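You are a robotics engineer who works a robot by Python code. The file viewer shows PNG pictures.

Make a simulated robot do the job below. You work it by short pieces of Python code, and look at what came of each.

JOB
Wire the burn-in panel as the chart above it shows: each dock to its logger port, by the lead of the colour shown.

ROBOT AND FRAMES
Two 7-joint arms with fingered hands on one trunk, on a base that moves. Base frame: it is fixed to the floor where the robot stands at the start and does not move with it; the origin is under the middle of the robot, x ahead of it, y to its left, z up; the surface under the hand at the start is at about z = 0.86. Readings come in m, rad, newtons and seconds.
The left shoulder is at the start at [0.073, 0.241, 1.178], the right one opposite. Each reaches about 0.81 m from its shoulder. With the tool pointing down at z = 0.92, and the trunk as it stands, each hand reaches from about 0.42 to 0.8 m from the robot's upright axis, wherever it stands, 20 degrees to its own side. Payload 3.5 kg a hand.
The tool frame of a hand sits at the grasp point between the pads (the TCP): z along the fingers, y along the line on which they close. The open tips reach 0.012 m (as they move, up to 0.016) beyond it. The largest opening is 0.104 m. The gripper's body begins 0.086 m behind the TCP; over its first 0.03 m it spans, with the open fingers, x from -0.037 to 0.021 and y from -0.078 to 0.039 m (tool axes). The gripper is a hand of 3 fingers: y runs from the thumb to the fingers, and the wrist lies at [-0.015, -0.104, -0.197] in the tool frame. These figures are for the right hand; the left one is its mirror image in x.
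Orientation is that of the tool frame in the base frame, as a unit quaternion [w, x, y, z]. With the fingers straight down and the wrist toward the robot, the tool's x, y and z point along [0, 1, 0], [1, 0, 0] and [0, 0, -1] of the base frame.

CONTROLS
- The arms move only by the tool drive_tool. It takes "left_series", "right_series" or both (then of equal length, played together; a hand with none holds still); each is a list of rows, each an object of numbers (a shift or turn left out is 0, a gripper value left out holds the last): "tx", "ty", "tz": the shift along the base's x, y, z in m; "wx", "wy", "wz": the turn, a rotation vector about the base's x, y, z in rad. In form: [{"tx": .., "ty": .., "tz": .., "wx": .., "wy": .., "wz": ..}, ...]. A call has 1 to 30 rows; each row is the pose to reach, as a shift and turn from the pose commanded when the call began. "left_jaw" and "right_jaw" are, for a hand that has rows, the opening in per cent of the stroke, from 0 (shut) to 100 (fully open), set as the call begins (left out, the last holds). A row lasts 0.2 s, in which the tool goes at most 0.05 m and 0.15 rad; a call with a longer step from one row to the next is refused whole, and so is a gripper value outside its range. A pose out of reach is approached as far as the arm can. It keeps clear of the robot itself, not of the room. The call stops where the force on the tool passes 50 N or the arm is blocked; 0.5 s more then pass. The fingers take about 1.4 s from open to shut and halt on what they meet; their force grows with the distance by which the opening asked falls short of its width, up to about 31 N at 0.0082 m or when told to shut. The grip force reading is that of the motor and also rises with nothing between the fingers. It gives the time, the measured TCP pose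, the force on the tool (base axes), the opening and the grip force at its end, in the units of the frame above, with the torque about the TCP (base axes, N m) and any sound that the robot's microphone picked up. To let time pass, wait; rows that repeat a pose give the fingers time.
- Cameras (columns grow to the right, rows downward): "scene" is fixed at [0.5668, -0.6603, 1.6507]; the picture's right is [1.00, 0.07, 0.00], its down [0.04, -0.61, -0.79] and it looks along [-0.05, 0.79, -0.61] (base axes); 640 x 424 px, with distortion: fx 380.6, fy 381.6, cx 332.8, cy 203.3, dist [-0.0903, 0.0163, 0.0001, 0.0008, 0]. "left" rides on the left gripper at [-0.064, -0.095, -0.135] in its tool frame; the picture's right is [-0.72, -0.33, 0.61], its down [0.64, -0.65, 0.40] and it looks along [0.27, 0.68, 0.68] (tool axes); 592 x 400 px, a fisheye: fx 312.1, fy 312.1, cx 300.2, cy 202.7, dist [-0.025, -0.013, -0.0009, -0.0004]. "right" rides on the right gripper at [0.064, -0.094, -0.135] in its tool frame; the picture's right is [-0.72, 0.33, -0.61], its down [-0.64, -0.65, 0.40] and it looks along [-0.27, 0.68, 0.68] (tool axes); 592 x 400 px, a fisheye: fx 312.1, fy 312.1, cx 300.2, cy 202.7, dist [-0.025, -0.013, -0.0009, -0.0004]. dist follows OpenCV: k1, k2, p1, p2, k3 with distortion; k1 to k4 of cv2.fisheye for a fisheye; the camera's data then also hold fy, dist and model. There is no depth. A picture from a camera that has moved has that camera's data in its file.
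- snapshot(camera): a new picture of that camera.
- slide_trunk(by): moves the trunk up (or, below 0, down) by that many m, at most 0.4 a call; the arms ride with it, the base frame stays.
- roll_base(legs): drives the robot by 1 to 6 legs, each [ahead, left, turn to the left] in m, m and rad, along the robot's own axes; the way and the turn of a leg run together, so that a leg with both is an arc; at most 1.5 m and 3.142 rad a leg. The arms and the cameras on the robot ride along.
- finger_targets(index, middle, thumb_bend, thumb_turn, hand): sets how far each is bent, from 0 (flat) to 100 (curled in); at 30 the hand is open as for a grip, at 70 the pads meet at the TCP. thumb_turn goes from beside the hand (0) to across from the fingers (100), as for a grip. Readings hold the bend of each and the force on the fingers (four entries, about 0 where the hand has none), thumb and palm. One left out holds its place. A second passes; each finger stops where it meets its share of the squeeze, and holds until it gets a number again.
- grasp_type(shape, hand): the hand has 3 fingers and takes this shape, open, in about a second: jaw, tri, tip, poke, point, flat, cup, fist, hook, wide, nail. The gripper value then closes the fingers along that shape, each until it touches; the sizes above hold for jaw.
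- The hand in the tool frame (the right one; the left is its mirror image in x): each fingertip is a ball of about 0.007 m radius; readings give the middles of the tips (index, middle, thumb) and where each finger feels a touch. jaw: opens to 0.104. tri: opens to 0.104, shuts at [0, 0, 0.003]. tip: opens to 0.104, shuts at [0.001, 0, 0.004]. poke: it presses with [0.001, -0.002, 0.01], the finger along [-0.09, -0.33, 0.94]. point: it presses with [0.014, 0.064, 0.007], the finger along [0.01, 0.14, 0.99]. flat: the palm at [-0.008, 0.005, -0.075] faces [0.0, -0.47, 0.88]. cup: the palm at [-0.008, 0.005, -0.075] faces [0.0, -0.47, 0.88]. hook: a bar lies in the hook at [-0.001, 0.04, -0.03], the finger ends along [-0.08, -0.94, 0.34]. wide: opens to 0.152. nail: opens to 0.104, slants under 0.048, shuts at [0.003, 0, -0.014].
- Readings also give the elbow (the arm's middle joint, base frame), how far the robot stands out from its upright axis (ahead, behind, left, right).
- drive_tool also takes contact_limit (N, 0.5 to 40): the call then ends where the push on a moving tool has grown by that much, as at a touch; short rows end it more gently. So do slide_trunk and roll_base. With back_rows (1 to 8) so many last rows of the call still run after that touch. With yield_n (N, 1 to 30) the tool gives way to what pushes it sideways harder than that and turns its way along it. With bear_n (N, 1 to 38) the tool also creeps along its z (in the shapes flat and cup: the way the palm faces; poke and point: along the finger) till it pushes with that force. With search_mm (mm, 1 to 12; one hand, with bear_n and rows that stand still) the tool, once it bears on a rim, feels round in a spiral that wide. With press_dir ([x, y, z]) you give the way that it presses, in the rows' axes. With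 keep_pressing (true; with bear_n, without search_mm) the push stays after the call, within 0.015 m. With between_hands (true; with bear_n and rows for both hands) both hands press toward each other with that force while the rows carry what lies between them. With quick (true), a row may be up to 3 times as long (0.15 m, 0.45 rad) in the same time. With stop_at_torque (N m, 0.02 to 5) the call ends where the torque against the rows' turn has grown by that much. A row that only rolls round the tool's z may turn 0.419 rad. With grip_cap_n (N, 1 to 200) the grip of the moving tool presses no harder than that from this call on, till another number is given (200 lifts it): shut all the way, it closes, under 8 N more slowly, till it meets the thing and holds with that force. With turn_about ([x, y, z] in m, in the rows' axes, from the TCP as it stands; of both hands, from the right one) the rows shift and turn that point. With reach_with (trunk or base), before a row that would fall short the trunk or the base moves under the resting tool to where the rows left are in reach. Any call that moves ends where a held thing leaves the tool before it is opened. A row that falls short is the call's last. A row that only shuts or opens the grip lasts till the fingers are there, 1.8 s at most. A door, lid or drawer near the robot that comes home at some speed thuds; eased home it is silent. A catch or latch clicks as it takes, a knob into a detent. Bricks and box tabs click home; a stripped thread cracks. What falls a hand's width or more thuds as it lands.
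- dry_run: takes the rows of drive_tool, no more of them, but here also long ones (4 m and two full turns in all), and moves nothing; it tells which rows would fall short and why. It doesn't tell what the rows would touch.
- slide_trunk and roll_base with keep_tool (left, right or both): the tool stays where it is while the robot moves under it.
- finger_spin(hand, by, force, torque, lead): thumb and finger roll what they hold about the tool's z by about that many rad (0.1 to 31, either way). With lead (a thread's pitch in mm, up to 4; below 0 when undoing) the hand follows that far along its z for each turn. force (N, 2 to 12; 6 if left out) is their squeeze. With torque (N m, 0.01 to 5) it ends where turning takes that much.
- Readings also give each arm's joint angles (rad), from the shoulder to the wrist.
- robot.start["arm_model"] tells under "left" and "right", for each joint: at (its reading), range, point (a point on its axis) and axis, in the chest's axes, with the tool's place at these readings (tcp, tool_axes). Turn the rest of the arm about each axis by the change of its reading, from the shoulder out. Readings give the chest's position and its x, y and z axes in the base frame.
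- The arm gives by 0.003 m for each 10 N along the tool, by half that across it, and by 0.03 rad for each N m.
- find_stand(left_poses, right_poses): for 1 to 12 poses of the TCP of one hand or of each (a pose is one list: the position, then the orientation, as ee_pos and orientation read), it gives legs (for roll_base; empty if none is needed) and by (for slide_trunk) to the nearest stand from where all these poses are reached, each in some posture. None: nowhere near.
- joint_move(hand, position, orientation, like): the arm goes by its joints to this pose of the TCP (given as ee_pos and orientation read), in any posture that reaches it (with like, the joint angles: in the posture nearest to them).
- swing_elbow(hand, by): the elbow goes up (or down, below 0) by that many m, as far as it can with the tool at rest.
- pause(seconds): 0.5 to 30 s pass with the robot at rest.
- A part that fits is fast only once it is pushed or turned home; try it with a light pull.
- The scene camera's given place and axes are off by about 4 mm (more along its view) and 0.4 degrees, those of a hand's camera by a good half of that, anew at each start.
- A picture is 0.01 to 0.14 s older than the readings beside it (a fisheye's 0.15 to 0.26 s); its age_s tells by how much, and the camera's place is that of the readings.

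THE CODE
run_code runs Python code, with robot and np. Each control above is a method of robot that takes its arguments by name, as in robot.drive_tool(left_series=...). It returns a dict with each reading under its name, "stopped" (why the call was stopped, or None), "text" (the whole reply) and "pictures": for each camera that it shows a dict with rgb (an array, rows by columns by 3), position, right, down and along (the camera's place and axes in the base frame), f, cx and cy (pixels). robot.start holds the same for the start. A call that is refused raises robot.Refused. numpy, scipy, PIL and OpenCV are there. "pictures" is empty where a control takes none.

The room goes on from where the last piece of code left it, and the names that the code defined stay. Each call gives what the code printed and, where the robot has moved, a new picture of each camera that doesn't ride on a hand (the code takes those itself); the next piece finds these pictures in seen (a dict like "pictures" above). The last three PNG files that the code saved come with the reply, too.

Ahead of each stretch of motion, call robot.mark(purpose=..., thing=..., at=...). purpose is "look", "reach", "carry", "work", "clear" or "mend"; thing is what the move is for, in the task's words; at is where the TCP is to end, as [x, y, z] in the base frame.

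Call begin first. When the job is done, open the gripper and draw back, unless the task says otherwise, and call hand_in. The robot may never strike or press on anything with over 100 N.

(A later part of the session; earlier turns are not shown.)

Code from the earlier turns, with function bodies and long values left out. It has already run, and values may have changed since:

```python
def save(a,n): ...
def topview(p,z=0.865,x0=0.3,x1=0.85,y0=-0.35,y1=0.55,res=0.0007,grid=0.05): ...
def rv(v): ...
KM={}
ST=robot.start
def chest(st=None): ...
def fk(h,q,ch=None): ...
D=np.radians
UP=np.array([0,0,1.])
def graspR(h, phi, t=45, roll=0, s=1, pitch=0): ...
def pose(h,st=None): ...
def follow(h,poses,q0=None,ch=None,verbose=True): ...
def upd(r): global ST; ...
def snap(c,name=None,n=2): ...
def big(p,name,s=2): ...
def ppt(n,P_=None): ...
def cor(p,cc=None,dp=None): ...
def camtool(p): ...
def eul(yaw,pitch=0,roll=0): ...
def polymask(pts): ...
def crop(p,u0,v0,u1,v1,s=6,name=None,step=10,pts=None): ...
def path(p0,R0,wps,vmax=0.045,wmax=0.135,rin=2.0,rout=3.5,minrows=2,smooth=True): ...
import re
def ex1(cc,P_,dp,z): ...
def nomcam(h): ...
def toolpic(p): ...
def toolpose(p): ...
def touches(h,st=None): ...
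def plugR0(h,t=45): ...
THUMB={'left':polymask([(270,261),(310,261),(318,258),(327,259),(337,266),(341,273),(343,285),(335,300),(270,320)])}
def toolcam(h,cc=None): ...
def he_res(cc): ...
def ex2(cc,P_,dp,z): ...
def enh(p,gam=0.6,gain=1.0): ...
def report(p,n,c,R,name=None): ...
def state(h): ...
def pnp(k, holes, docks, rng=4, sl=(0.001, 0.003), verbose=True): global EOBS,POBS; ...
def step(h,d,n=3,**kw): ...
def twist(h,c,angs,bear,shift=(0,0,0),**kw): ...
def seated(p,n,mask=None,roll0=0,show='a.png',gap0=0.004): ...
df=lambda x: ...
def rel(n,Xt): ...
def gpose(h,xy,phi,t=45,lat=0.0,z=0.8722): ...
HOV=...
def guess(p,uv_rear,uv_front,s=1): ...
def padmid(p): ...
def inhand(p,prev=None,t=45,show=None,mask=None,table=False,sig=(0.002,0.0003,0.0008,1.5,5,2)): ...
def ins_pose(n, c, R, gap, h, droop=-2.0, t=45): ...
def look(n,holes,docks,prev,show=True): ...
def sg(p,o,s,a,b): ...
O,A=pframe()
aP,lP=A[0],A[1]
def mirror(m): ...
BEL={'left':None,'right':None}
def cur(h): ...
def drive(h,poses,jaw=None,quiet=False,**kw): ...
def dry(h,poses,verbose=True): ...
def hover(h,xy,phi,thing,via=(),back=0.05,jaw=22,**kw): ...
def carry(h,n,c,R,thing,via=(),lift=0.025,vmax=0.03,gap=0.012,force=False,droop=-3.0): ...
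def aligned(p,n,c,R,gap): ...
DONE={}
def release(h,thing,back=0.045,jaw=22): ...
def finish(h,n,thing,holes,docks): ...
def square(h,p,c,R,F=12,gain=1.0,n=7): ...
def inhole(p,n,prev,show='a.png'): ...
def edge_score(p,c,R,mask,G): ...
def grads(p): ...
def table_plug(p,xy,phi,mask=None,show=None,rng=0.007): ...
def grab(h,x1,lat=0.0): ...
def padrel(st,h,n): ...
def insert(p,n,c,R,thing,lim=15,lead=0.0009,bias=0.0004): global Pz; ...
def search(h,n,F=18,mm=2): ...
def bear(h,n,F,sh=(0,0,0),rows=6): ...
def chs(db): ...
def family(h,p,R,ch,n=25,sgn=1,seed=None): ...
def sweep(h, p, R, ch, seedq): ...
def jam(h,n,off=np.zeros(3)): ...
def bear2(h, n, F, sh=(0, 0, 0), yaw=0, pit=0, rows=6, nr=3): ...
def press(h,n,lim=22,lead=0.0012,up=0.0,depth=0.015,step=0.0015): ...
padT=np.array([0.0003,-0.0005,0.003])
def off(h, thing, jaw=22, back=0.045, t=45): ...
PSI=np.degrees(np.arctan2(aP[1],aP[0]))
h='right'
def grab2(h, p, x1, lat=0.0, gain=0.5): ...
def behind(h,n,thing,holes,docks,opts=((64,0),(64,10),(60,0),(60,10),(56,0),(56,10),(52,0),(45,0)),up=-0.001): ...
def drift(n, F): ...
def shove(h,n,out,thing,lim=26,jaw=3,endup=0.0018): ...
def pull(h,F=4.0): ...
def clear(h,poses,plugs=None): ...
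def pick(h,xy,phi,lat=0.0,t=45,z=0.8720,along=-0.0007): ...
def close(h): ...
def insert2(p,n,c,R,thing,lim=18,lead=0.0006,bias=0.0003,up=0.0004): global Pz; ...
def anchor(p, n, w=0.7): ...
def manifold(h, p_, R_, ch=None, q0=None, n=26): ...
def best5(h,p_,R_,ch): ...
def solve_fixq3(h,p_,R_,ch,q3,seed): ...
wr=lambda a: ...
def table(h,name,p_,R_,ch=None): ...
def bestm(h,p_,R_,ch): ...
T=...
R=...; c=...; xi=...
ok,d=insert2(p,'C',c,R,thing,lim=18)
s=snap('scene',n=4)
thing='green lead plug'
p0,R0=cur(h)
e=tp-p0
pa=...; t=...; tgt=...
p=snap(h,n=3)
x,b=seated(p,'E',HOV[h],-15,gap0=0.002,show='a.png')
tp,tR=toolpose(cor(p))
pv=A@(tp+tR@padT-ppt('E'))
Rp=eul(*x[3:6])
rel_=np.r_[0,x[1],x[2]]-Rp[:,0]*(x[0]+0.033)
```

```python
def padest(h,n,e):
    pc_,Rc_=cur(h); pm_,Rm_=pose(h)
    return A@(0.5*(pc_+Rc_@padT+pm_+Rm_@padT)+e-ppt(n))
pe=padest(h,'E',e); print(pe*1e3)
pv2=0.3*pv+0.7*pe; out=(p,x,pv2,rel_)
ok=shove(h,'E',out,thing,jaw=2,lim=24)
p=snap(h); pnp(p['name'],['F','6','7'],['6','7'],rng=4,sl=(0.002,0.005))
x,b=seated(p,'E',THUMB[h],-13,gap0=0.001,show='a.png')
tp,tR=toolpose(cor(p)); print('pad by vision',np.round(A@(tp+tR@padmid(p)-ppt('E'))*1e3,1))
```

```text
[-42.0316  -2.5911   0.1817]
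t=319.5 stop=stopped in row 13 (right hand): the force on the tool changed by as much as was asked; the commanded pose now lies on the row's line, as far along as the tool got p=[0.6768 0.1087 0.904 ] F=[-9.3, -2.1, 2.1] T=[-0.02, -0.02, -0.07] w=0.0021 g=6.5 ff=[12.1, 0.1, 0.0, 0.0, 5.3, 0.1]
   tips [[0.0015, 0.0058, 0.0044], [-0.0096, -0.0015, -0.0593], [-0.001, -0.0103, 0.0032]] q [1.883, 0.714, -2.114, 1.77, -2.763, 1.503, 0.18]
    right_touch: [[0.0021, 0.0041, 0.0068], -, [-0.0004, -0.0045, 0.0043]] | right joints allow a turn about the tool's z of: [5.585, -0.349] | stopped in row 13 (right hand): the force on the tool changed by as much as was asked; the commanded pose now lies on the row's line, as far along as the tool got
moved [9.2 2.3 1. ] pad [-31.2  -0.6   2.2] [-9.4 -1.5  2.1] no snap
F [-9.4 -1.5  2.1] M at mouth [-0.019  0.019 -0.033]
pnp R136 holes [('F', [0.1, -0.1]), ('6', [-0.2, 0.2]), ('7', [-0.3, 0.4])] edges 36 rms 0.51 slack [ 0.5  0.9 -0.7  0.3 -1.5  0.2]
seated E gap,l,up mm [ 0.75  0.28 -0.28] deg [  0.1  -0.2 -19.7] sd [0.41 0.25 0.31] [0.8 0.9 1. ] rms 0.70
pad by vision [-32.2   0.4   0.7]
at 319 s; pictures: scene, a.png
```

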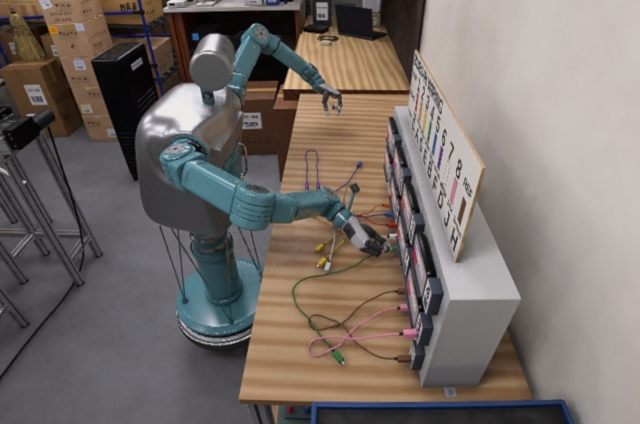

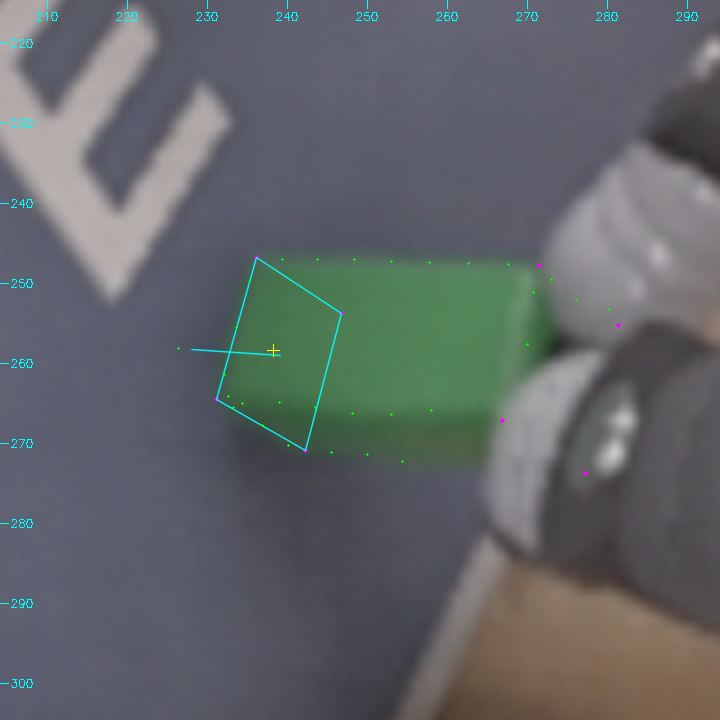

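```python
off(h,thing)
p=snap(h,n=3); pnp(p['name'],['F','G','6','7'],['6','7'],rng=5,sl=(0.002,0.005))
x,b=seated(p,'E',HOV[h],-18,gap0=0.001,show=None); DONE['E']=x; seated(p,'D',HOV[h],0,gap0=0.001,show=None)
thing='blue lead plug'; xy=(0.584,0.604); phi=63
p=hover(h,xy,phi,thing,via=[(np.array([0.605,0.22,0.96]),graspR(h,12)),(np.array([0.565,0.44,0.955]),graspR(h,45))])
if p:
    big(p,'b.png'); pnp(p['name'],['5'],['5'],rng=5,sl=(0.002,0.004)); x1,b=table_plug(p,xy,phi,show='a.png')
    s=snap('scene',n=4); save(topview(cor(s),0.867,0.30,0.76,-0.05,0.7,0.0006),'c.png')
```

```text
t=320.9 stop=None p=[0.6477 0.1103 0.9356] F=[0.0, -0.3, 0.1] T=[-0.03, -0.05, -0.01] w=0.0241 g=0.1 ff=[0.0, 0.1, 0.1, 0.0, 0.0, 0.0]
   tips [[0.0002, 0.0193, 0.0045], [-0.0094, -0.0029, -0.0472], [0.0001, -0.0201, 0.0029]] q [2.044, 0.768, -2.046, 1.85, -2.417, 1.543, -0.148]
    right joints allow a turn about the tool's z of: [3.84, -0.698]
pnp R137 holes [('F', [-0.3, -0.3]), ('G', [-0.6, -0.0]), ('6', [4.5, 0.2]), ('7', [0.2, 3.0])] edges 4 rms 1.27 slack [ 0.3  3.  -0.3  5.7 -3.6 10.9]
seated E gap,l,up mm [ 0.18  0.69 -0.43] deg [  1.6  -3.4 -17. ] sd [0.32 0.21 0.34] [0.8 1.3 0.7] rms 0.85
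seated D gap,l,up mm [ 0.53  1.73 -0.1 ] deg [ 0.4 -2.5 -0.9] sd [0.33 0.14 0.36] [0.5 1.4 0.7] rms 1.05
rows 15
every row is in reach
t=324.4 stop=None p=[0.5676 0.5694 0.9068] F=[-0.5, -0.2, -0.6] T=[0.01, 0.01, 0.03] w=0.0241 g=0.1 ff=[0.0, 0.0, 0.0, 0.0, 0.0, 0.1]
   tips [[0.0002, 0.0193, 0.0045], [-0.0094, -0.0029, -0.0472], [0.0001, -0.0201, 0.0029]] q [1.888, -0.024, -1.904, 1.649, -2.532, 1.218, -0.36]
    right joints allow a turn about the tool's z of: [5.061, -0.349]
pnp R138 holes [('5', [-0.3, 0.1])] edges 20 rms 0.34 slack [ 0.7 -0.   0.5 -0.3 -0.9 -0.4]
plug centre [0.5875 0.6026] phi,roll,pitch [72.7 -3.7  0. ] score 0.80 rms 0.71 n 31
at 324 s; pictures: scene, b.png, a.png, c.png
```

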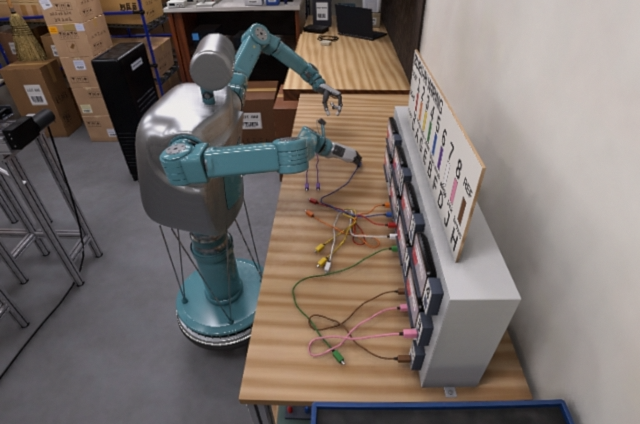

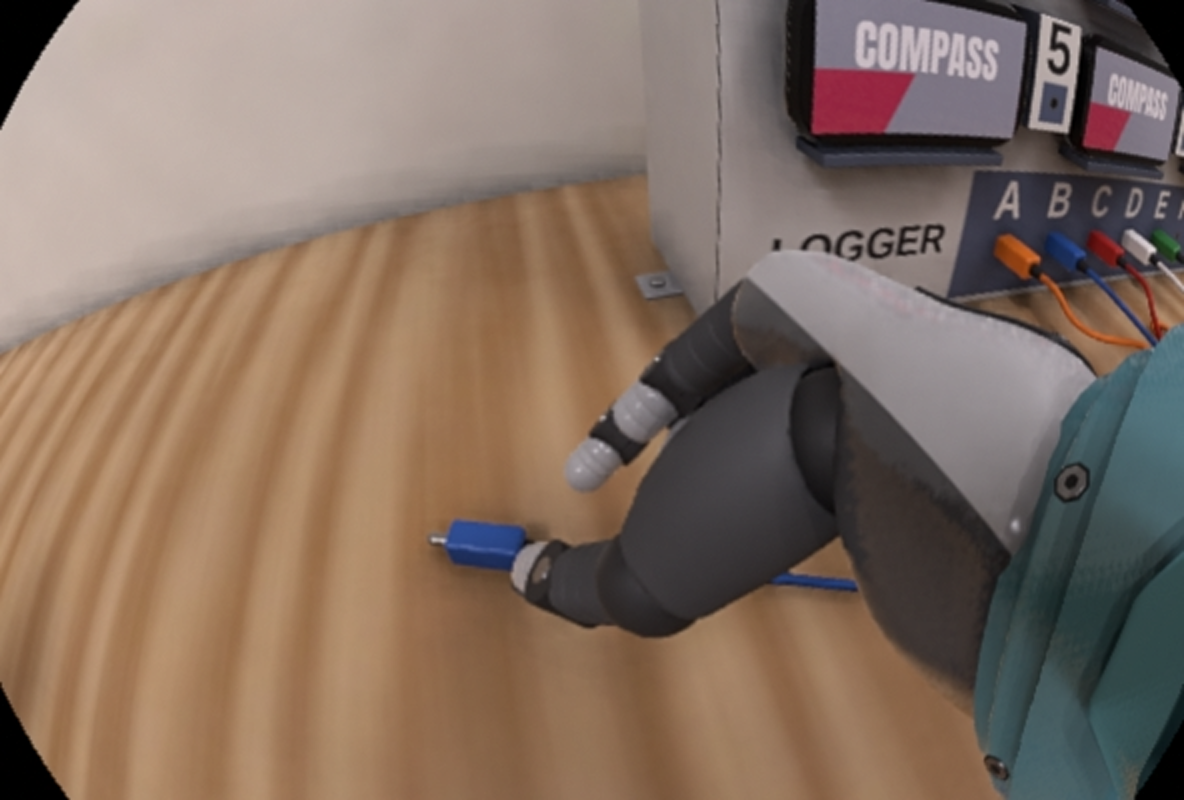

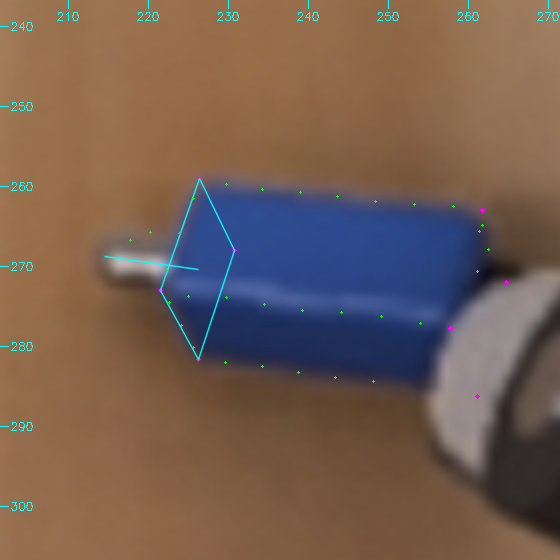

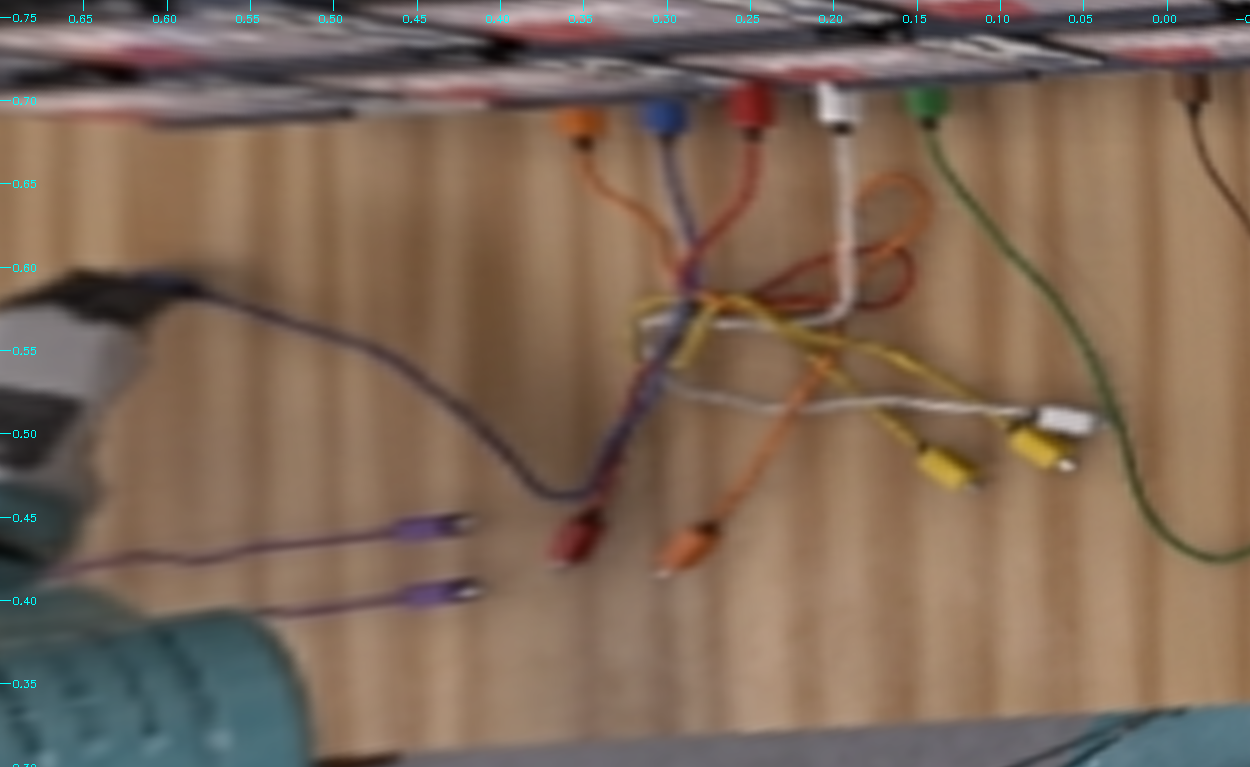

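```python
x1[2]+=D(0.5)
G,Rg=gpose(h,x1[:2],np.degrees(x1[2])); r=dry(h,path(*cur(h),[(G,Rg)],vmax=0.006,rin=0,rout=0))
if 'every row' in r['text']:
    g=grab2(h,p,x1)
    if g: c,R,xh=g
```

```text
every row is in reach
offset mm [-1.3  0.1]
t=327.7 stop=stopped in row 14 (right hand): the force on the tool changed by as much as was asked; the commanded pose now lies on the row's line, as far along as the tool got p=[0.5873 0.5981 0.8722] F=[0.3, 0.0, 2.1] T=[0.01, 0.02, 0.0] w=0.0241 g=0.1 ff=[0.1, 0.0, 0.0, 0.1, 1.0, 0.0]
   tips [[0.0003, 0.0179, 0.0043], [-0.0094, -0.0029, -0.0472], [0.0008, -0.0203, 0.0023]] q [1.719, -0.028, -1.836, 1.449, -2.634, 0.983, -0.614]
    right_touch: [-, -, [-0.0053, -0.0207, 0.0109]] | right joints allow a turn about the tool's z of: [1.396, -0.175] | stopped in row 14 (right hand): the force on the tool changed by as much as was asked; the commanded pose now lies on the row's line, as far along as the tool got
dz 0.0002 dxy [-0.001  -0.0015]
t=329.6 stop=None p=[0.5873 0.5982 0.872 ] F=[-0.5, -0.4, -0.5] T=[-0.03, 0.01, 0.0] w=0.0097 g=14.1 ff=[13.1, 0.1, 0.0, 0.0, 13.3, 0.0]
   tips [[0.0011, 0.0089, 0.0036], [-0.0086, -0.0029, -0.0572], [-0.0002, -0.0135, 0.0023]] q [1.719, -0.03, -1.836, 1.449, -2.634, 0.983, -0.614]
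    left_mean force: [-0.08, -0.03, -0.12] | right_mean force: [-0.22, -0.06, 0.78] | right_touch: [[0.0018, 0.0054, 0.0028], -, [-0.0003, -0.0075, 0.0025]] | right joints allow a turn about the tool's z of: [1.396, -0.175]
in hand: mm [13.85 -0.5  -3.13] deg [ 2.   0.2 -0.5] sd [0.21 0.3  0.41] [0.8 0.7 1.3] rms 0.73 n 17 tip(a,l,up) [25.7  2.  -4.8]
at 330 s; pictures: scene, c.png
```

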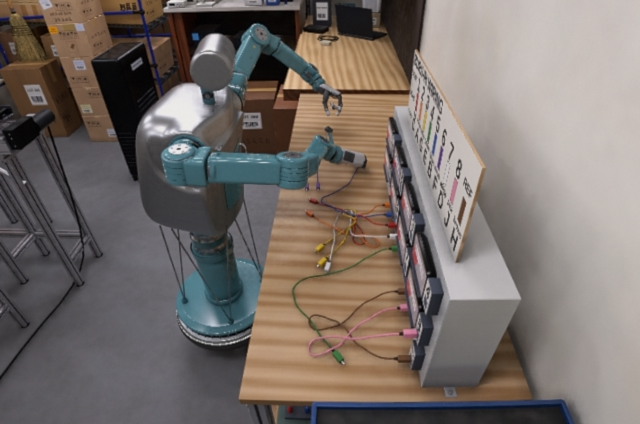

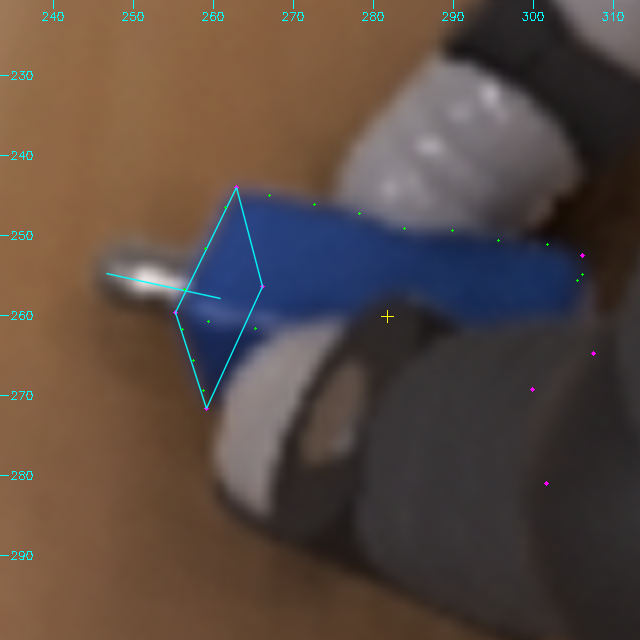

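```python
p0,R0=cur(h)
via=[(p0+[0,0,0.025],R0),(np.array([0.595,0.575,0.96]),graspR(h,50)),(np.array([0.605,0.47,0.995]),graspR(h,22)),(np.array([0.612,0.35,1.005]),graspR(h,6))]
p=carry(h,'5',c,R,thing,via=via,lift=0,vmax=0.025)
if p:
    big(p,'a.png')
    pnp(p['name'],['5','1','6'],['5','1','6'],rng=5,sl=(0.002,0.005)); anchor(p,'5',0.55)
    c,R,xi,_=inhand(p,xh,show='c.png'); report(p,'5',c,R,'b.png')
```

```text
rows 20
every row is in reach
t=333.9 stop=None p=[0.6429 0.3127 0.9995] F=[0.0, 0.3, 0.0] T=[0.02, 0.0, 0.01] w=0.0096 g=14.3 ff=[12.5, 0.0, 0.0, 0.1, 12.4, 0.0]
   tips [[0.0011, 0.0089, 0.0036], [-0.0087, -0.0026, -0.0585], [0.0008, -0.0132, 0.0016]] q [2.124, 0.161, -1.913, 1.517, -2.026, 1.801, -0.07]
    right_touch: [[0.0023, 0.0052, 0.0042], -, [0.0009, -0.0078, 0.0022]] | right joints allow a turn about the tool's z of: [3.665, -1.571]
pnp R141 holes [('5', [-0.3, -0.2]), ('1', [-0.5, 0.4]), ('6', [0.1, 1.3])] edges 55 rms 0.65 slack [ 0.9  0.9  2.1 -0.1  4.2  2.9]
anchor [0.3 0.2] [-0.11 -0.06]
in hand: mm [13.42 -0.52 -3.18] deg [ 2.1 -4.1 -0. ] sd [0.18 0.26 0.37] [1.  1.5 1.6] rms 0.99 n 21 tip(a,l,up) [26.   2.1 -2.7]
tip - socket (a,l,up) mm [-11.2    0.8    0.39] yaw,elev deg [0.  1.5] | vision tool - reading mm [-1.6  0.7 -0.5]
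at 334 s; pictures: scene, a.png, c.png, b.png
```

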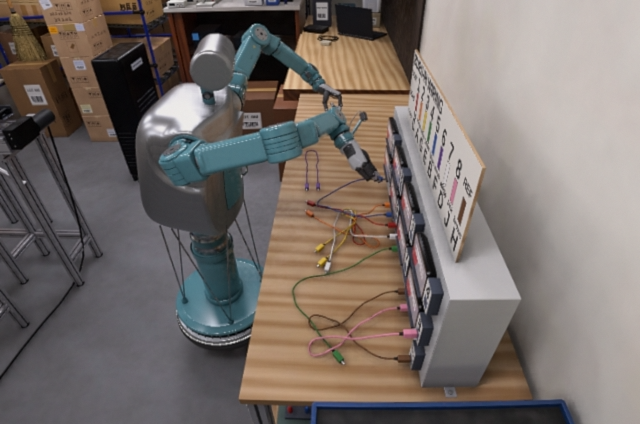

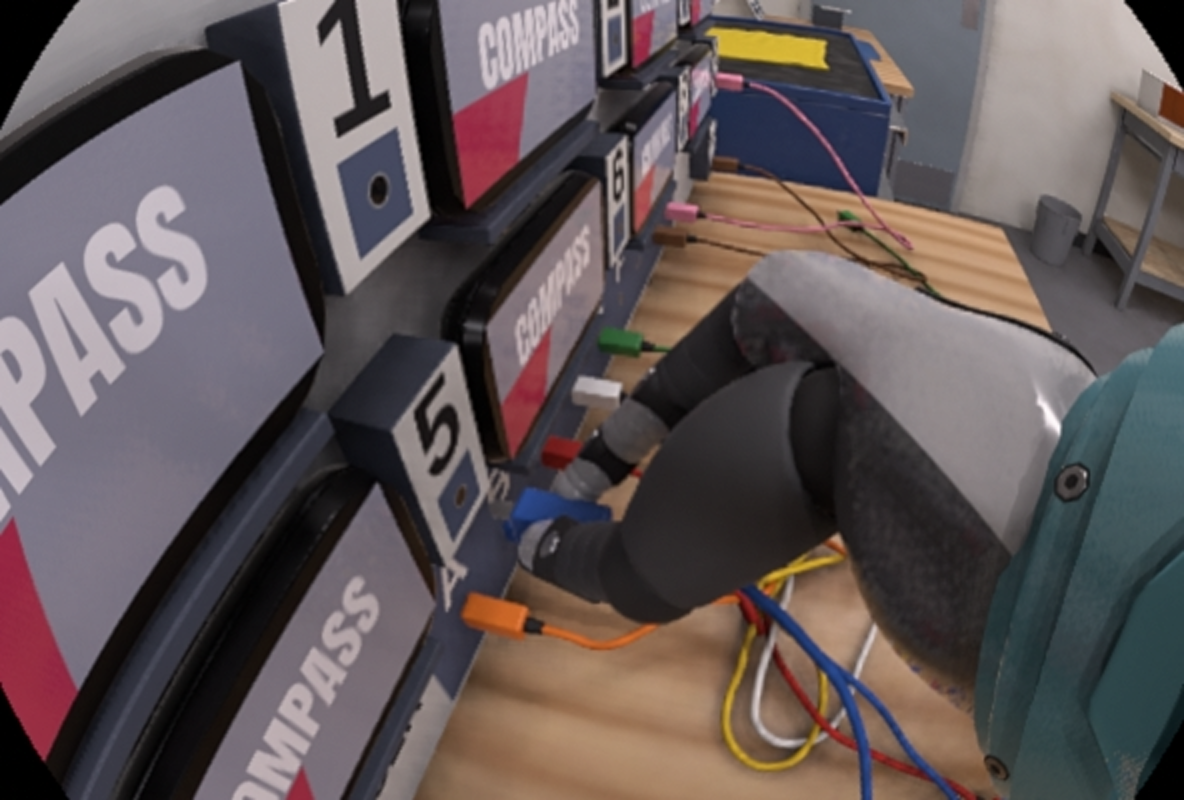

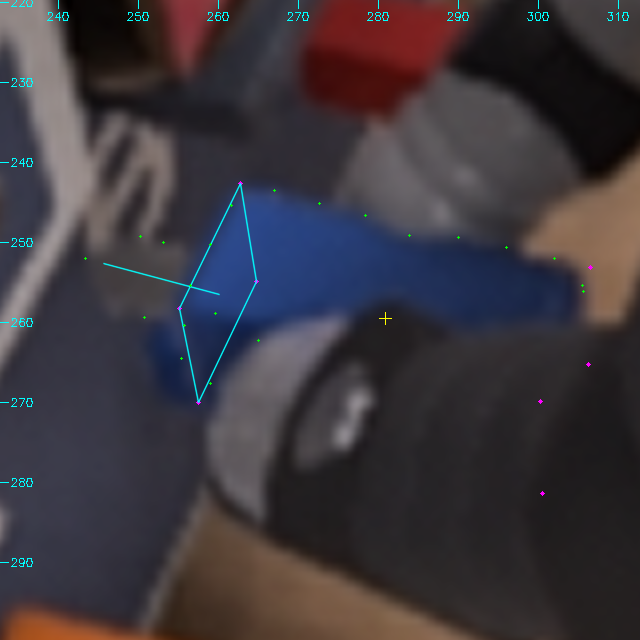

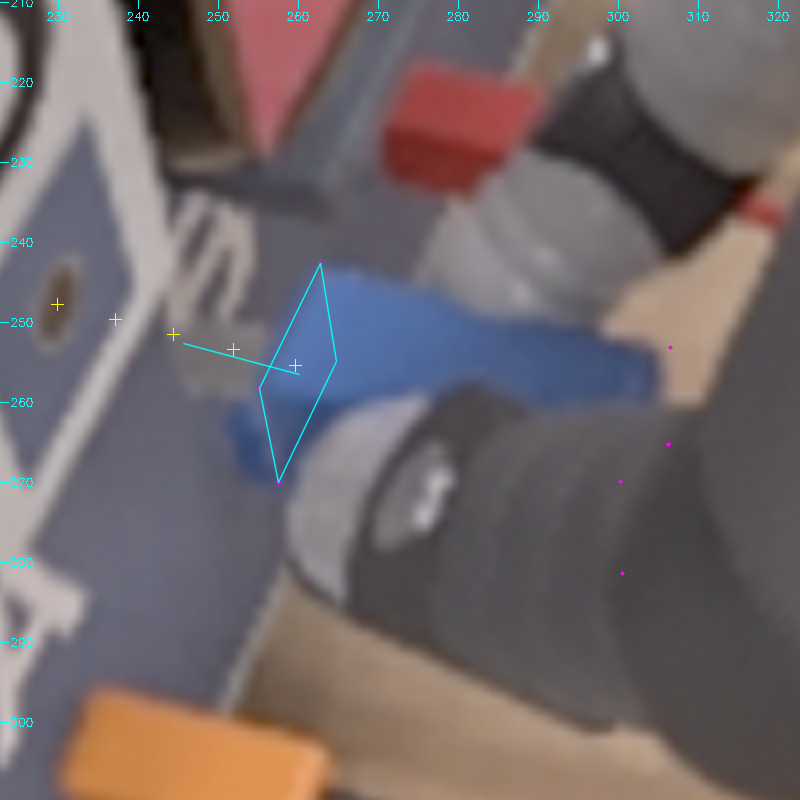

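```python
ok,d=insert2(p,'5',c,R,thing,lim=18)
if not ok:
    p=snap(h); pnp(p['name'],['1'],['5','1'],rng=4,sl=(0.002,0.005)); xx=xi.copy(); xx[0]-=0.002; out=inhole(p,'5',xx)
else:
    p=finish(h,'5',thing,['1','6'],['5','1','6'])
    s=snap('scene',n=4); save(topview(cor(s),0.867,0.30,0.76,-0.05,0.7,0.0006),'c.png')
```

```text
t=337.3 stop=stopped in row 14 (right hand): the force on the tool changed by as much as was asked; the commanded pose now lies on the row's line, as far along as the tool got p=[0.6608 0.3134 1.0017] F=[-6.7, -3.0, 1.2] T=[-0.04, 0.0, -0.05] w=0.0079 g=30.7 ff=[31.0, 0.0, 0.0, 0.1, 28.4, 0.0]
   tips [[0.0011, 0.0089, 0.0036], [-0.0087, -0.0026, -0.0585], [-0.0032, -0.0113, 0.0018]] q [2.112, 0.12, -1.915, 1.381, -2.018, 1.772, -0.164]
    right_touch: [[0.0001, 0.0062, 0.0033], -, [-0.0017, -0.0077, 0.0015]] | right joints allow a turn about the tool's z of: [3.665, -1.571] | stopped in row 14 (right hand): the force on the tool changed by as much as was asked; the commanded pose now lies on the row's line, as far along as the tool got
depth,l,up mm [6.6 0.1 1.9] pad [-16.6  -0.6   4.4] [-6.9 -2.6  1.2] no snap
F [-6.9 -2.6  1.2] M at mouth [-0.024 -0.024 -0.015]
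pnp R142 holes [('1', [-0.8, 0.4])] edges 34 rms 0.55 slack [ 0.5  0.4  0.7  2.2  0.4 -0.4]
in hole: gap 5.3 mm, at mouth [-0.1 -0. ] yaw,elev [ 2.1 -4.4] in hand [12.  -0.5 -3.2] [ 4.7  0.2 -1.1] rms 0.78
at 337 s; pictures: scene, a.png
```

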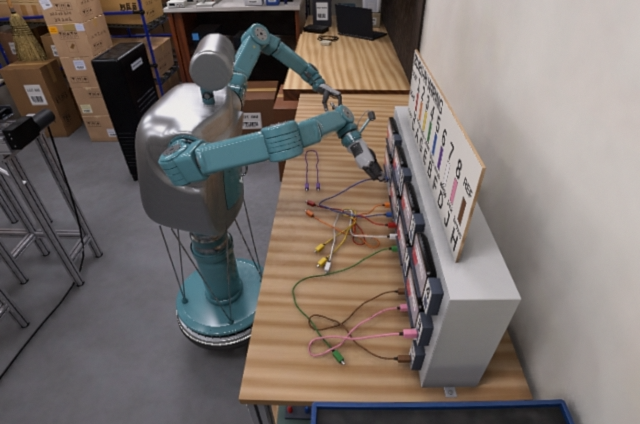

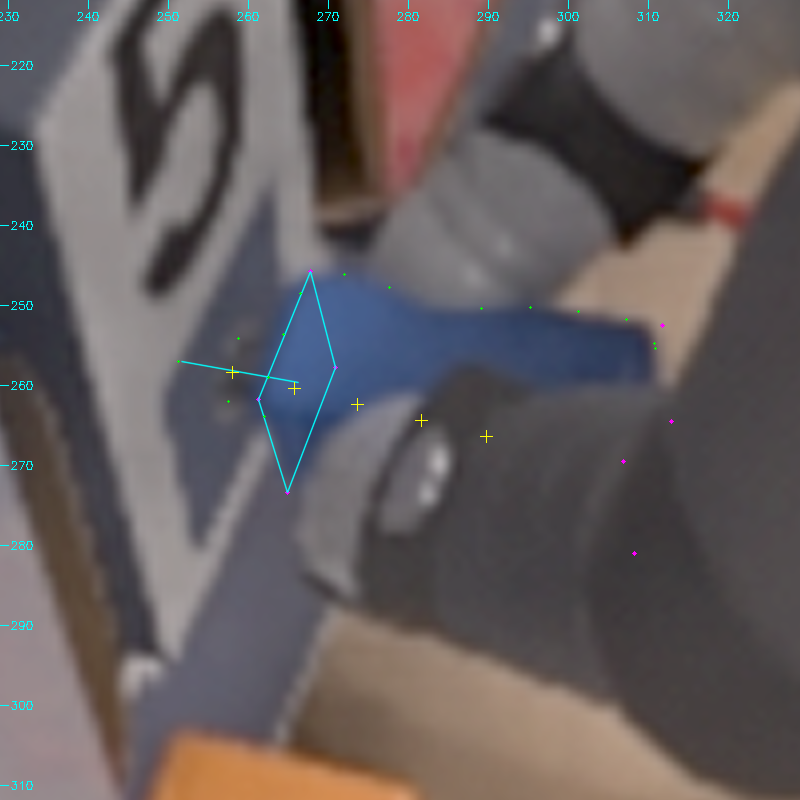

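```python
ok,d=bear2(h,'5',19,(0,0.0003,-0.0026),rows=7,nr=2)
if not ok:
    p=snap(h); pnp(p['name'],['1'],['5','1'],rng=4,sl=(0.002,0.005)); out=inhole(p,'5',out[2])
else:
    p=finish(h,'5',thing,['1','6'],['5','1','6'])
    s=snap('scene',n=4); save(topview(cor(s),0.867,0.30,0.76,-0.05,0.7,0.0006),'c.png')
```

```text
t=338.9 stop=None p=[0.6656 0.3147 1.0018] F=[-15.1, -5.0, 3.1] T=[0.01, -0.03, -0.12] w=0.0079 g=31.0 ff=[31.7, 0.1, 0.1, 0.0, 28.8, 0.0]
   tips [[0.0011, 0.0089, 0.0036], [-0.0087, -0.0026, -0.0585], [-0.004, -0.0109, 0.0008]] q [2.101, 0.106, -1.918, 1.342, -2.021, 1.759, -0.183]
    left_mean force: [0.14, -0.07, -0.24] | right_mean force: [-12.48, -4.61, 3.89] | right_touch: [[0.0005, 0.0061, 0.0044], -, [-0.0028, -0.0068, 0.0019]] | right joints allow a turn about the tool's z of: [3.665, -1.571] | heard: snap
depth,l,up mm [11.5  1.1  2. ] pad [-12.    0.1   4.2] [-15.4  -4.1   3.1] SNAP
F [-15.4  -4.1   3.1] M at mouth [ 0.036 -0.1   -0.076]
pull: cmd 9.7 mm, moved 1.4 mm, force along 0.6 N [ 0.6 -1.5  3.9] None []
weak pull reading
at 340 s; pictures: scene, c.png
```

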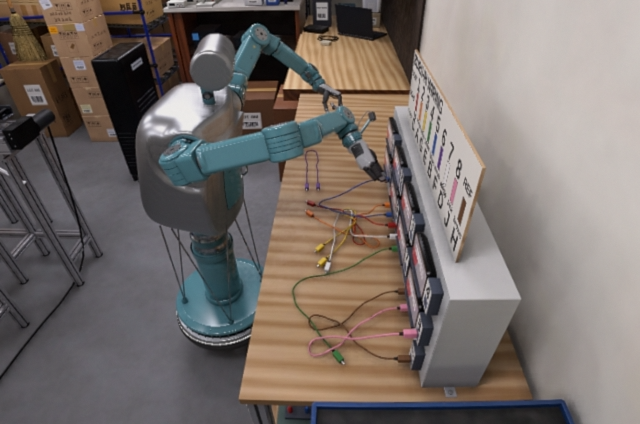

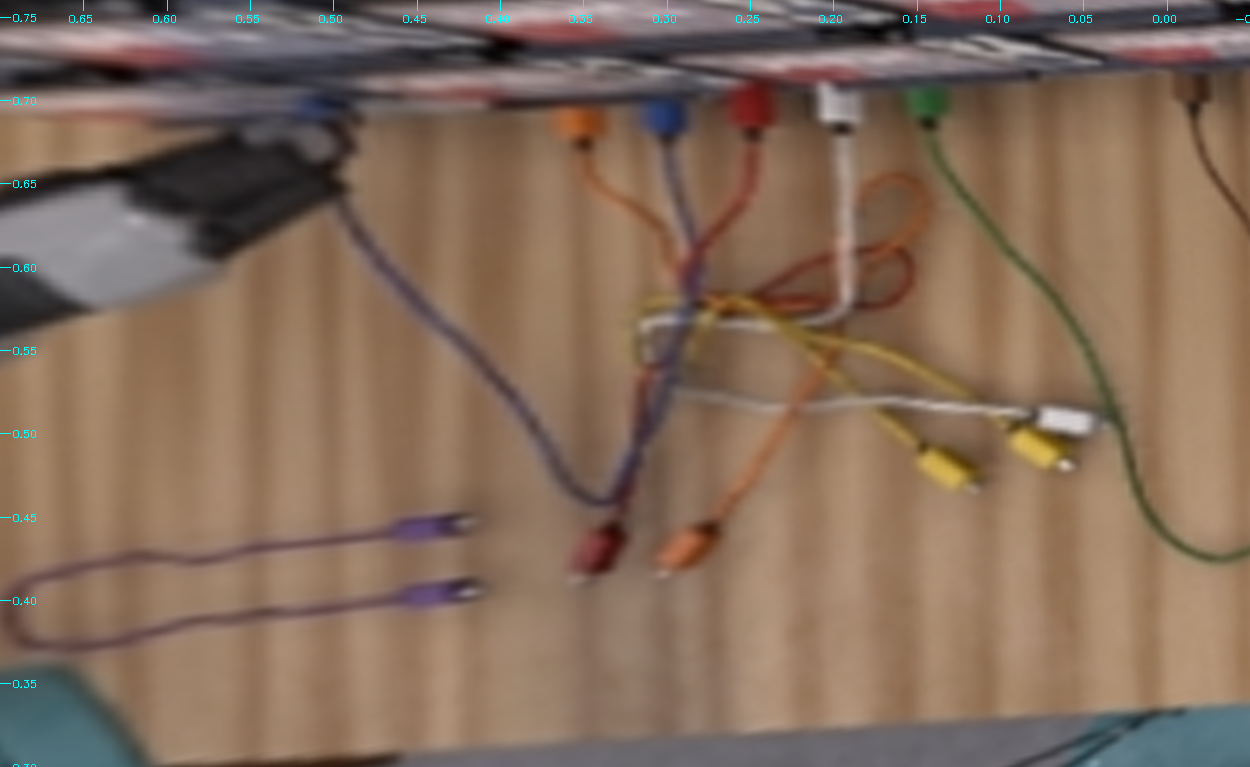

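```python
p=finish(h,'5',thing,['1','6'],['5','1','6'])
s=snap('scene',n=4); save(topview(cor(s),0.867,0.30,0.76,-0.05,0.7,0.0006),'c.png')
```

```text
pull: cmd 2.0 mm, moved 0.9 mm, force along 3.9 N [ 3.9 -1.4  2.6] None []
t=342.1 stop=None p=[0.6307 0.3135 1.0299] F=[0.1, 0.4, -0.5] T=[0.04, 0.04, -0.03] w=0.0222 g=0.0 ff=[0.0, 0.1, 0.0, 0.0, 0.0, 0.0]
   tips [[0.0001, 0.0184, 0.004], [-0.0092, -0.0039, -0.0479], [-0.0006, -0.0199, 0.0028]] q [2.182, 0.169, -1.869, 1.531, -1.969, 1.85, -0.117]
    right joints allow a turn about the tool's z of: [3.665, -2.793]
pnp R144 holes [('1', [-0.4, 0.1]), ('6', [-0.0, 1.2])] edges 57 rms 0.67 slack [-2.1  0.4  1.4 -1.4 -1.6  1.4]
seated 5 gap,l,up mm [ 1.9   0.23 -0.19] deg [ 1.2 -4.8 -3.5] sd [0.27 0.21 0.35] [1.2 1.9 1. ] rms 0.55
at 342 s; pictures: scene, a.png, b.png, c.png
```

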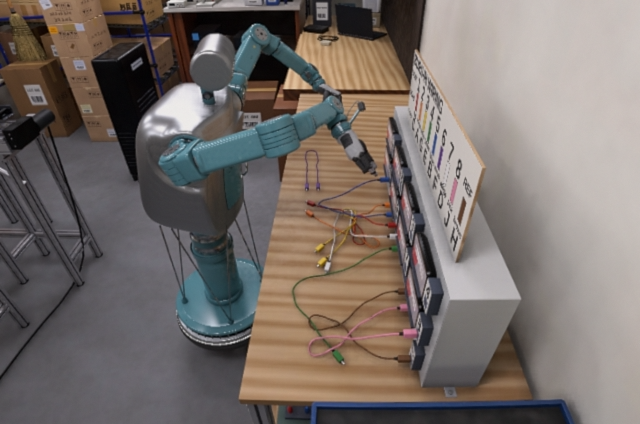

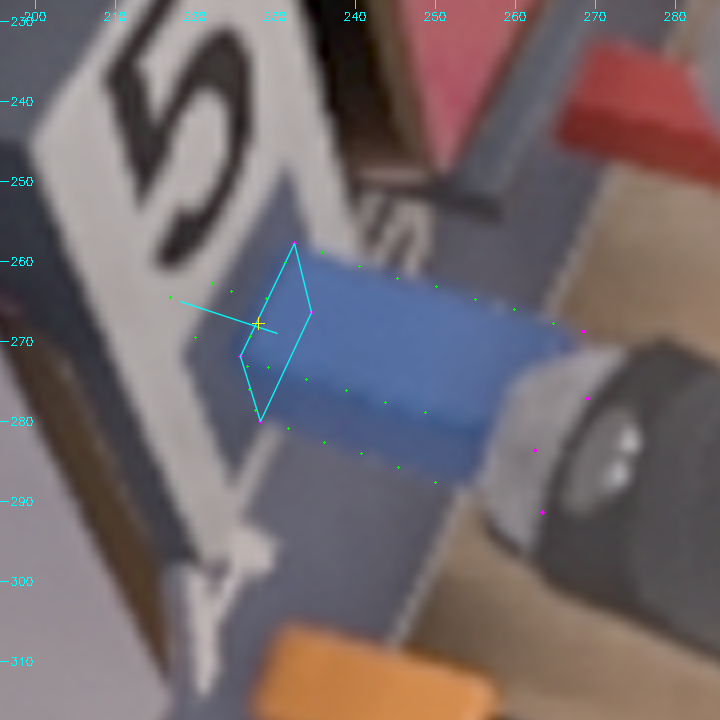

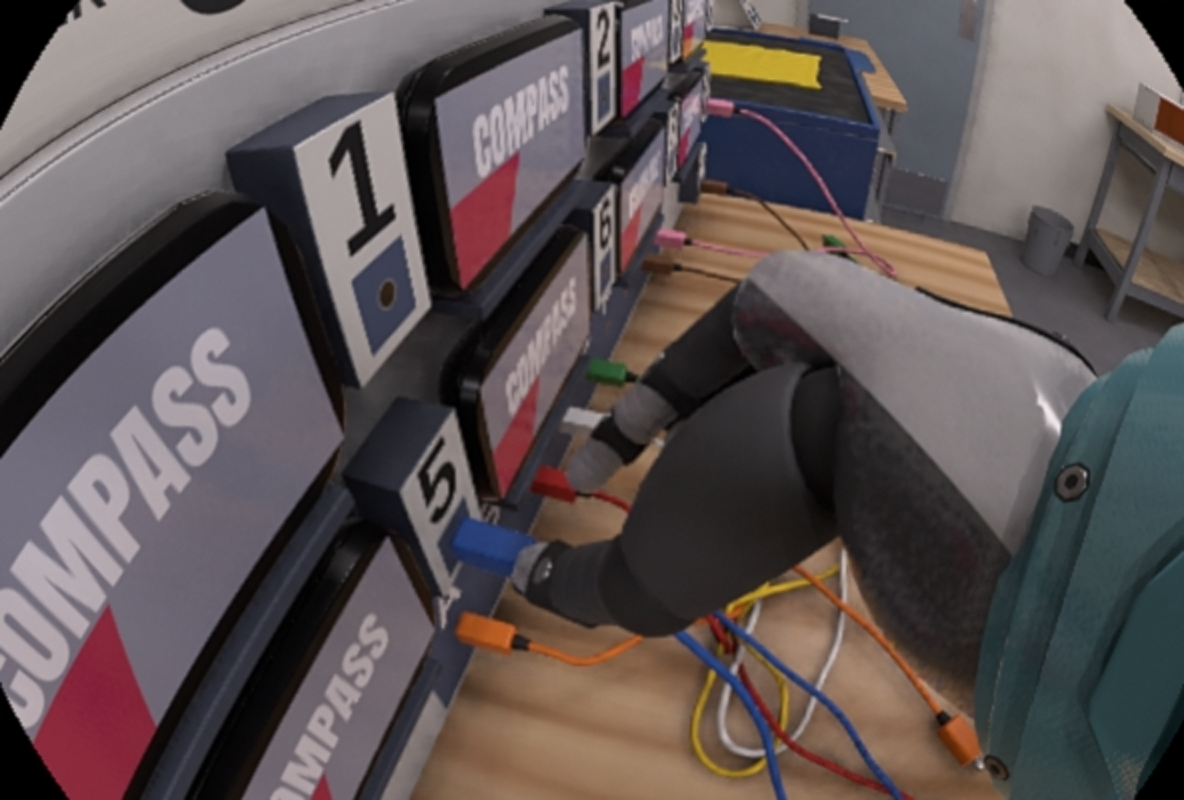

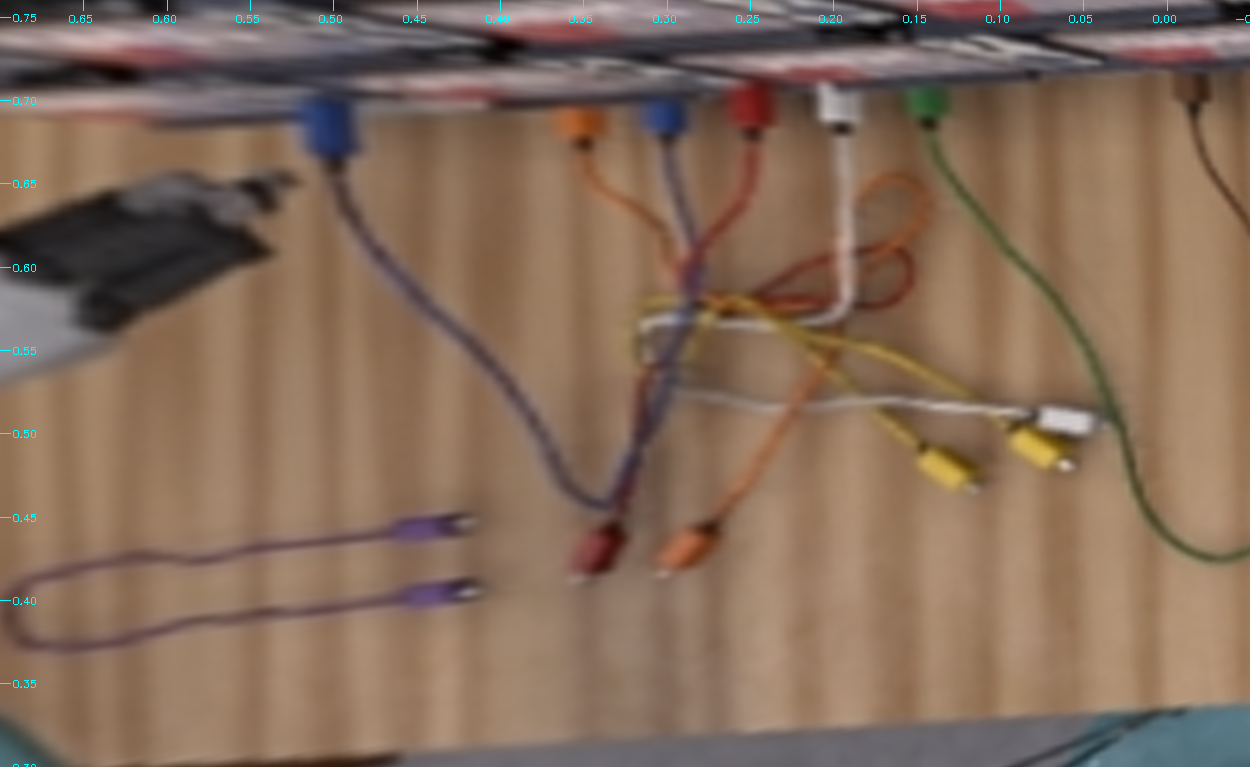

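```python
def chp(x,y,th,dz=0):
    t,R=chest(); b=np.array(ST['robot x, y, heading']); Rz=rv(UP*(D(th)-b[2]))
    return Rz@(t-np.r_[b[:2],0])+np.array([x,y,dz]),Rz@R
def bestm2(h,p_,R_,ch,zmin=0.96):
    lo,hi=KM[h]['rng'].T; best=(-9,None)
    for q3,q1 in((-0.6,0.6),(-1.0,0.9),(-1.3,1.2),(-1.6,1.4),(-1.9,1.6),(-2.2,1.8)):
        q,e=solve_fixq3(h,p_,R_,ch,q3,np.array([q1,0.6,q3,1.5,-2.7,1.0,-0.8]))
        if e>1e-3: continue
        if q[5]<0: q=q+np.array([0,0,0,0,np.pi,-2*q[5],np.pi])
        q[4]=wr(q[4]+2)-2; q[6]=wr(q[6]+1.5)-1.5; el=fk(h,q,ch)[2][3]
        if el[2]<zmin: continue
        m=np.min(np.minimum(q-lo,hi-q))
        if m>best[0]: best=(m,q,el)
    return '%.2f %s el %s'%(best[0],best[1].round(2),best[2].round(2)) if best[1] is not None else None
g1=gpose(h,(0.432,0.342),146); go_=gpose(h,(0.43,0.29),128)
for x_,y_,th in((0,0.42,0),(0,0.3,0),(0,0.2,0),(0,0.1,0),(0,0.42,20),(0,0.3,15),(0,0.3,30),(0,0.2,15),(0.05,0.3,0)):
    ch=chp(x_,y_,th); print((x_,y_,th)); print('   r1',bestm2(h,*g1,ch)); print('   or',bestm2(h,*go_,ch)); print('   d1',bestm2(h,*T['1'],ch))
```

```text
(0, 0.42, 0)
   r1 -0.15 [ 1.13  0.76 -1.    1.75 -1.22  1.14 -3.15] el [ 0.29 -0.01  0.97]
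   or 0.02 [ 1.04  1.07 -1.    1.98 -1.24  0.85 -2.98] el [ 0.23 -0.07  1.  ]
   d1 0.37 [ 2.49 -0.01 -2.2   1.29 -1.62  1.54 -0.26] el [0.34 0.2  1.29]
(0, 0.3, 0)
   r1 0.04 [ 1.34  0.51 -1.3   1.67 -1.29  0.9  -2.97] el [ 0.35 -0.06  0.99]
   or 0.46 [ 1.28  0.79 -1.3   1.99 -1.59  0.7  -2.54] el [ 0.3  -0.14  1.  ]
   d1 0.05 [ 2.1  -0.35 -1.6   0.7  -2.24  1.88 -0.52] el [0.36 0.19 1.19]
(0, 0.2, 0)
   r1 0.16 [ 1.34  0.2  -1.3   1.48 -1.44  0.88 -2.85] el [ 0.37 -0.08  0.98]
   or 0.64 [ 1.27  0.47 -1.3   1.88 -1.88  0.76 -2.27] el [ 0.34 -0.15  0.97]
   d1 None
(0, 0.1, 0)
   r1 0.13 [ 1.36 -0.13 -1.3   1.13 -1.48  0.87 -2.88] el [ 0.37 -0.08  0.99]
   or 0.58 [ 1.52  0.18 -1.6   1.64 -1.93  0.55 -2.  ] el [ 0.39 -0.17  1.02]
   d1 None
(0, 0.42, 20)
   r1 -0.30 [ 0.56  1.39 -0.6   2.07 -0.96  0.86 -3.3 ] el [ 0.32 -0.04  1.05]
   or -0.26 [ 2.07  1.8  -2.2   2.21 -0.96  0.65 -3.26] el [ 0.24 -0.07  1.08]
   d1 0.19 [ 2.57  0.57 -2.2   1.78 -1.79  1.81 -0.09] el [0.41 0.16 1.28]
(0, 0.3, 15)
   r1 0.18 [ 1.05  0.88 -1.    1.97 -1.42  0.89 -2.83] el [ 0.37 -0.08  0.98]
   or 0.27 [ 0.61  1.06 -0.6   2.24 -1.72  0.82 -2.49] el [ 0.3  -0.13  0.97]
   d1 0.28 [ 2.46  0.03 -2.2   1.28 -1.59  1.73 -0.14] el [0.39 0.17 1.28]
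(0, 0.3, 30)
   r1 0.11 [ 0.55  1.33 -0.6   2.2  -1.29  0.68 -2.89] el [ 0.39 -0.09  1.03]
   or 0.10 [ 0.99  1.72 -1.3   2.41 -1.4   0.2  -2.67] el [ 0.35 -0.13  1.12]
   d1 0.10 [ 2.54  0.47 -2.2   1.66 -1.69  1.91  0.02] el [0.45 0.15 1.28]
(0, 0.2, 15)
   r1 0.37 [ 1.31  0.63 -1.3   1.82 -1.52  0.74 -2.63] el [ 0.42 -0.1   0.99]
   or 0.36 [ 1.23  0.88 -1.3   2.16 -2.04  0.65 -2.01] el [ 0.39 -0.17  1.  ]
   d1 0.10 [ 2.18 -0.3  -1.9   0.63 -1.92  1.9  -0.4 ] el [0.38 0.17 1.2 ]
(0.05, 0.3, 0)
   r1 0.21 [ 1.28  0.57 -1.3   1.9  -1.43  0.85 -2.79] el [ 0.39 -0.08  0.98]
   or 0.32 [ 1.21  0.85 -1.3   2.19 -1.78  0.68 -2.34] el [ 0.33 -0.15  0.99]
   d1 0.14 [ 2.34 -0.26 -1.9   1.07 -1.75  1.84 -0.23] el [0.39 0.16 1.25]
at 342 s; pictures: none, as the robot has not moved
```

```python
def roll_to(x,y,th,**kw):
    b=np.array(ST['robot x, y, heading']); dth=D(th)-b[2]; d=np.array([x-b[0],y-b[1]]); a=-(b[2]+dth/2)
    v=np.array([[np.cos(a),-np.sin(a)],[np.sin(a),np.cos(a)]])@d/np.sinc(dth/2/np.pi)
    r=upd(robot.roll_base(legs=[[float(v[0]),float(v[1]),float(dth)]],**kw)); BEL['left']=BEL['right']=None
    print('base',ST['robot x, y, heading'],r['stopped'],'L',ST['left_ee_pos'],'R',ST['right_ee_pos'],re.findall('heard.*',r['text'])); return r
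thing='red lead plug'; G,Rg=g1
robot.mark(purpose='reach',thing=thing,at=G.tolist())
roll_to(0.0,0.29,15)
p0,R0=cur(h); Hv=G-0.05*Rg[:,2]
cands={'a':[(np.array([0.56,0.31,1.06]),graspR(h,35)),(np.array([0.50,0.27,1.02]),graspR(h,85,35)),(np.array([0.475,0.30,0.95]),graspR(h,130,42))],
       'b':[(np.array([0.56,0.31,1.06]),graspR(h,35,35)),(np.array([0.50,0.25,1.02]),graspR(h,85,20)),(np.array([0.475,0.30,0.95]),graspR(h,130,38))],
       'c':[(np.array([0.55,0.33,1.05]),graspR(h,40,40)),(np.array([0.48,0.32,0.99]),graspR(h,95,28))]}
for k,v in cands.items():
    pa=path(p0,R0,v+[(Hv,Rg)]); print(k,len(pa),clear(h,pa)); dry(h,pa+[(G,Rg)]); follow(h,pa+[(G,Rg)])
```

```text
base [-0.0013, 0.2878, 0.256] None L [0.337, 0.8461, 0.9501] R [0.6375, 0.3422, 1.0316] []
a 21 (0.023, 0, 0, '5')
every row is in reach
  max err 0.0000 min margin 0.05 end q [ 0.92  0.78 -0.81  1.96 -1.52  1.03 -2.8 ] elbow [ 0.363 -0.066  0.943]
b 22 (0.023, 0, 0, '5')
every row is in reach
  max err 0.0000 min margin 0.11 end q [ 0.93  0.78 -0.82  1.96 -1.52  1.02 -2.8 ] elbow [ 0.364 -0.066  0.944]
c 21 (0.0222, 0, 0, '5')
every row is in reach
  max err 0.0000 min margin 0.12 end q [ 0.93  0.78 -0.83  1.96 -1.52  1.02 -2.8 ] elbow [ 0.364 -0.067  0.945]
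at 344 s; pictures: scene
```

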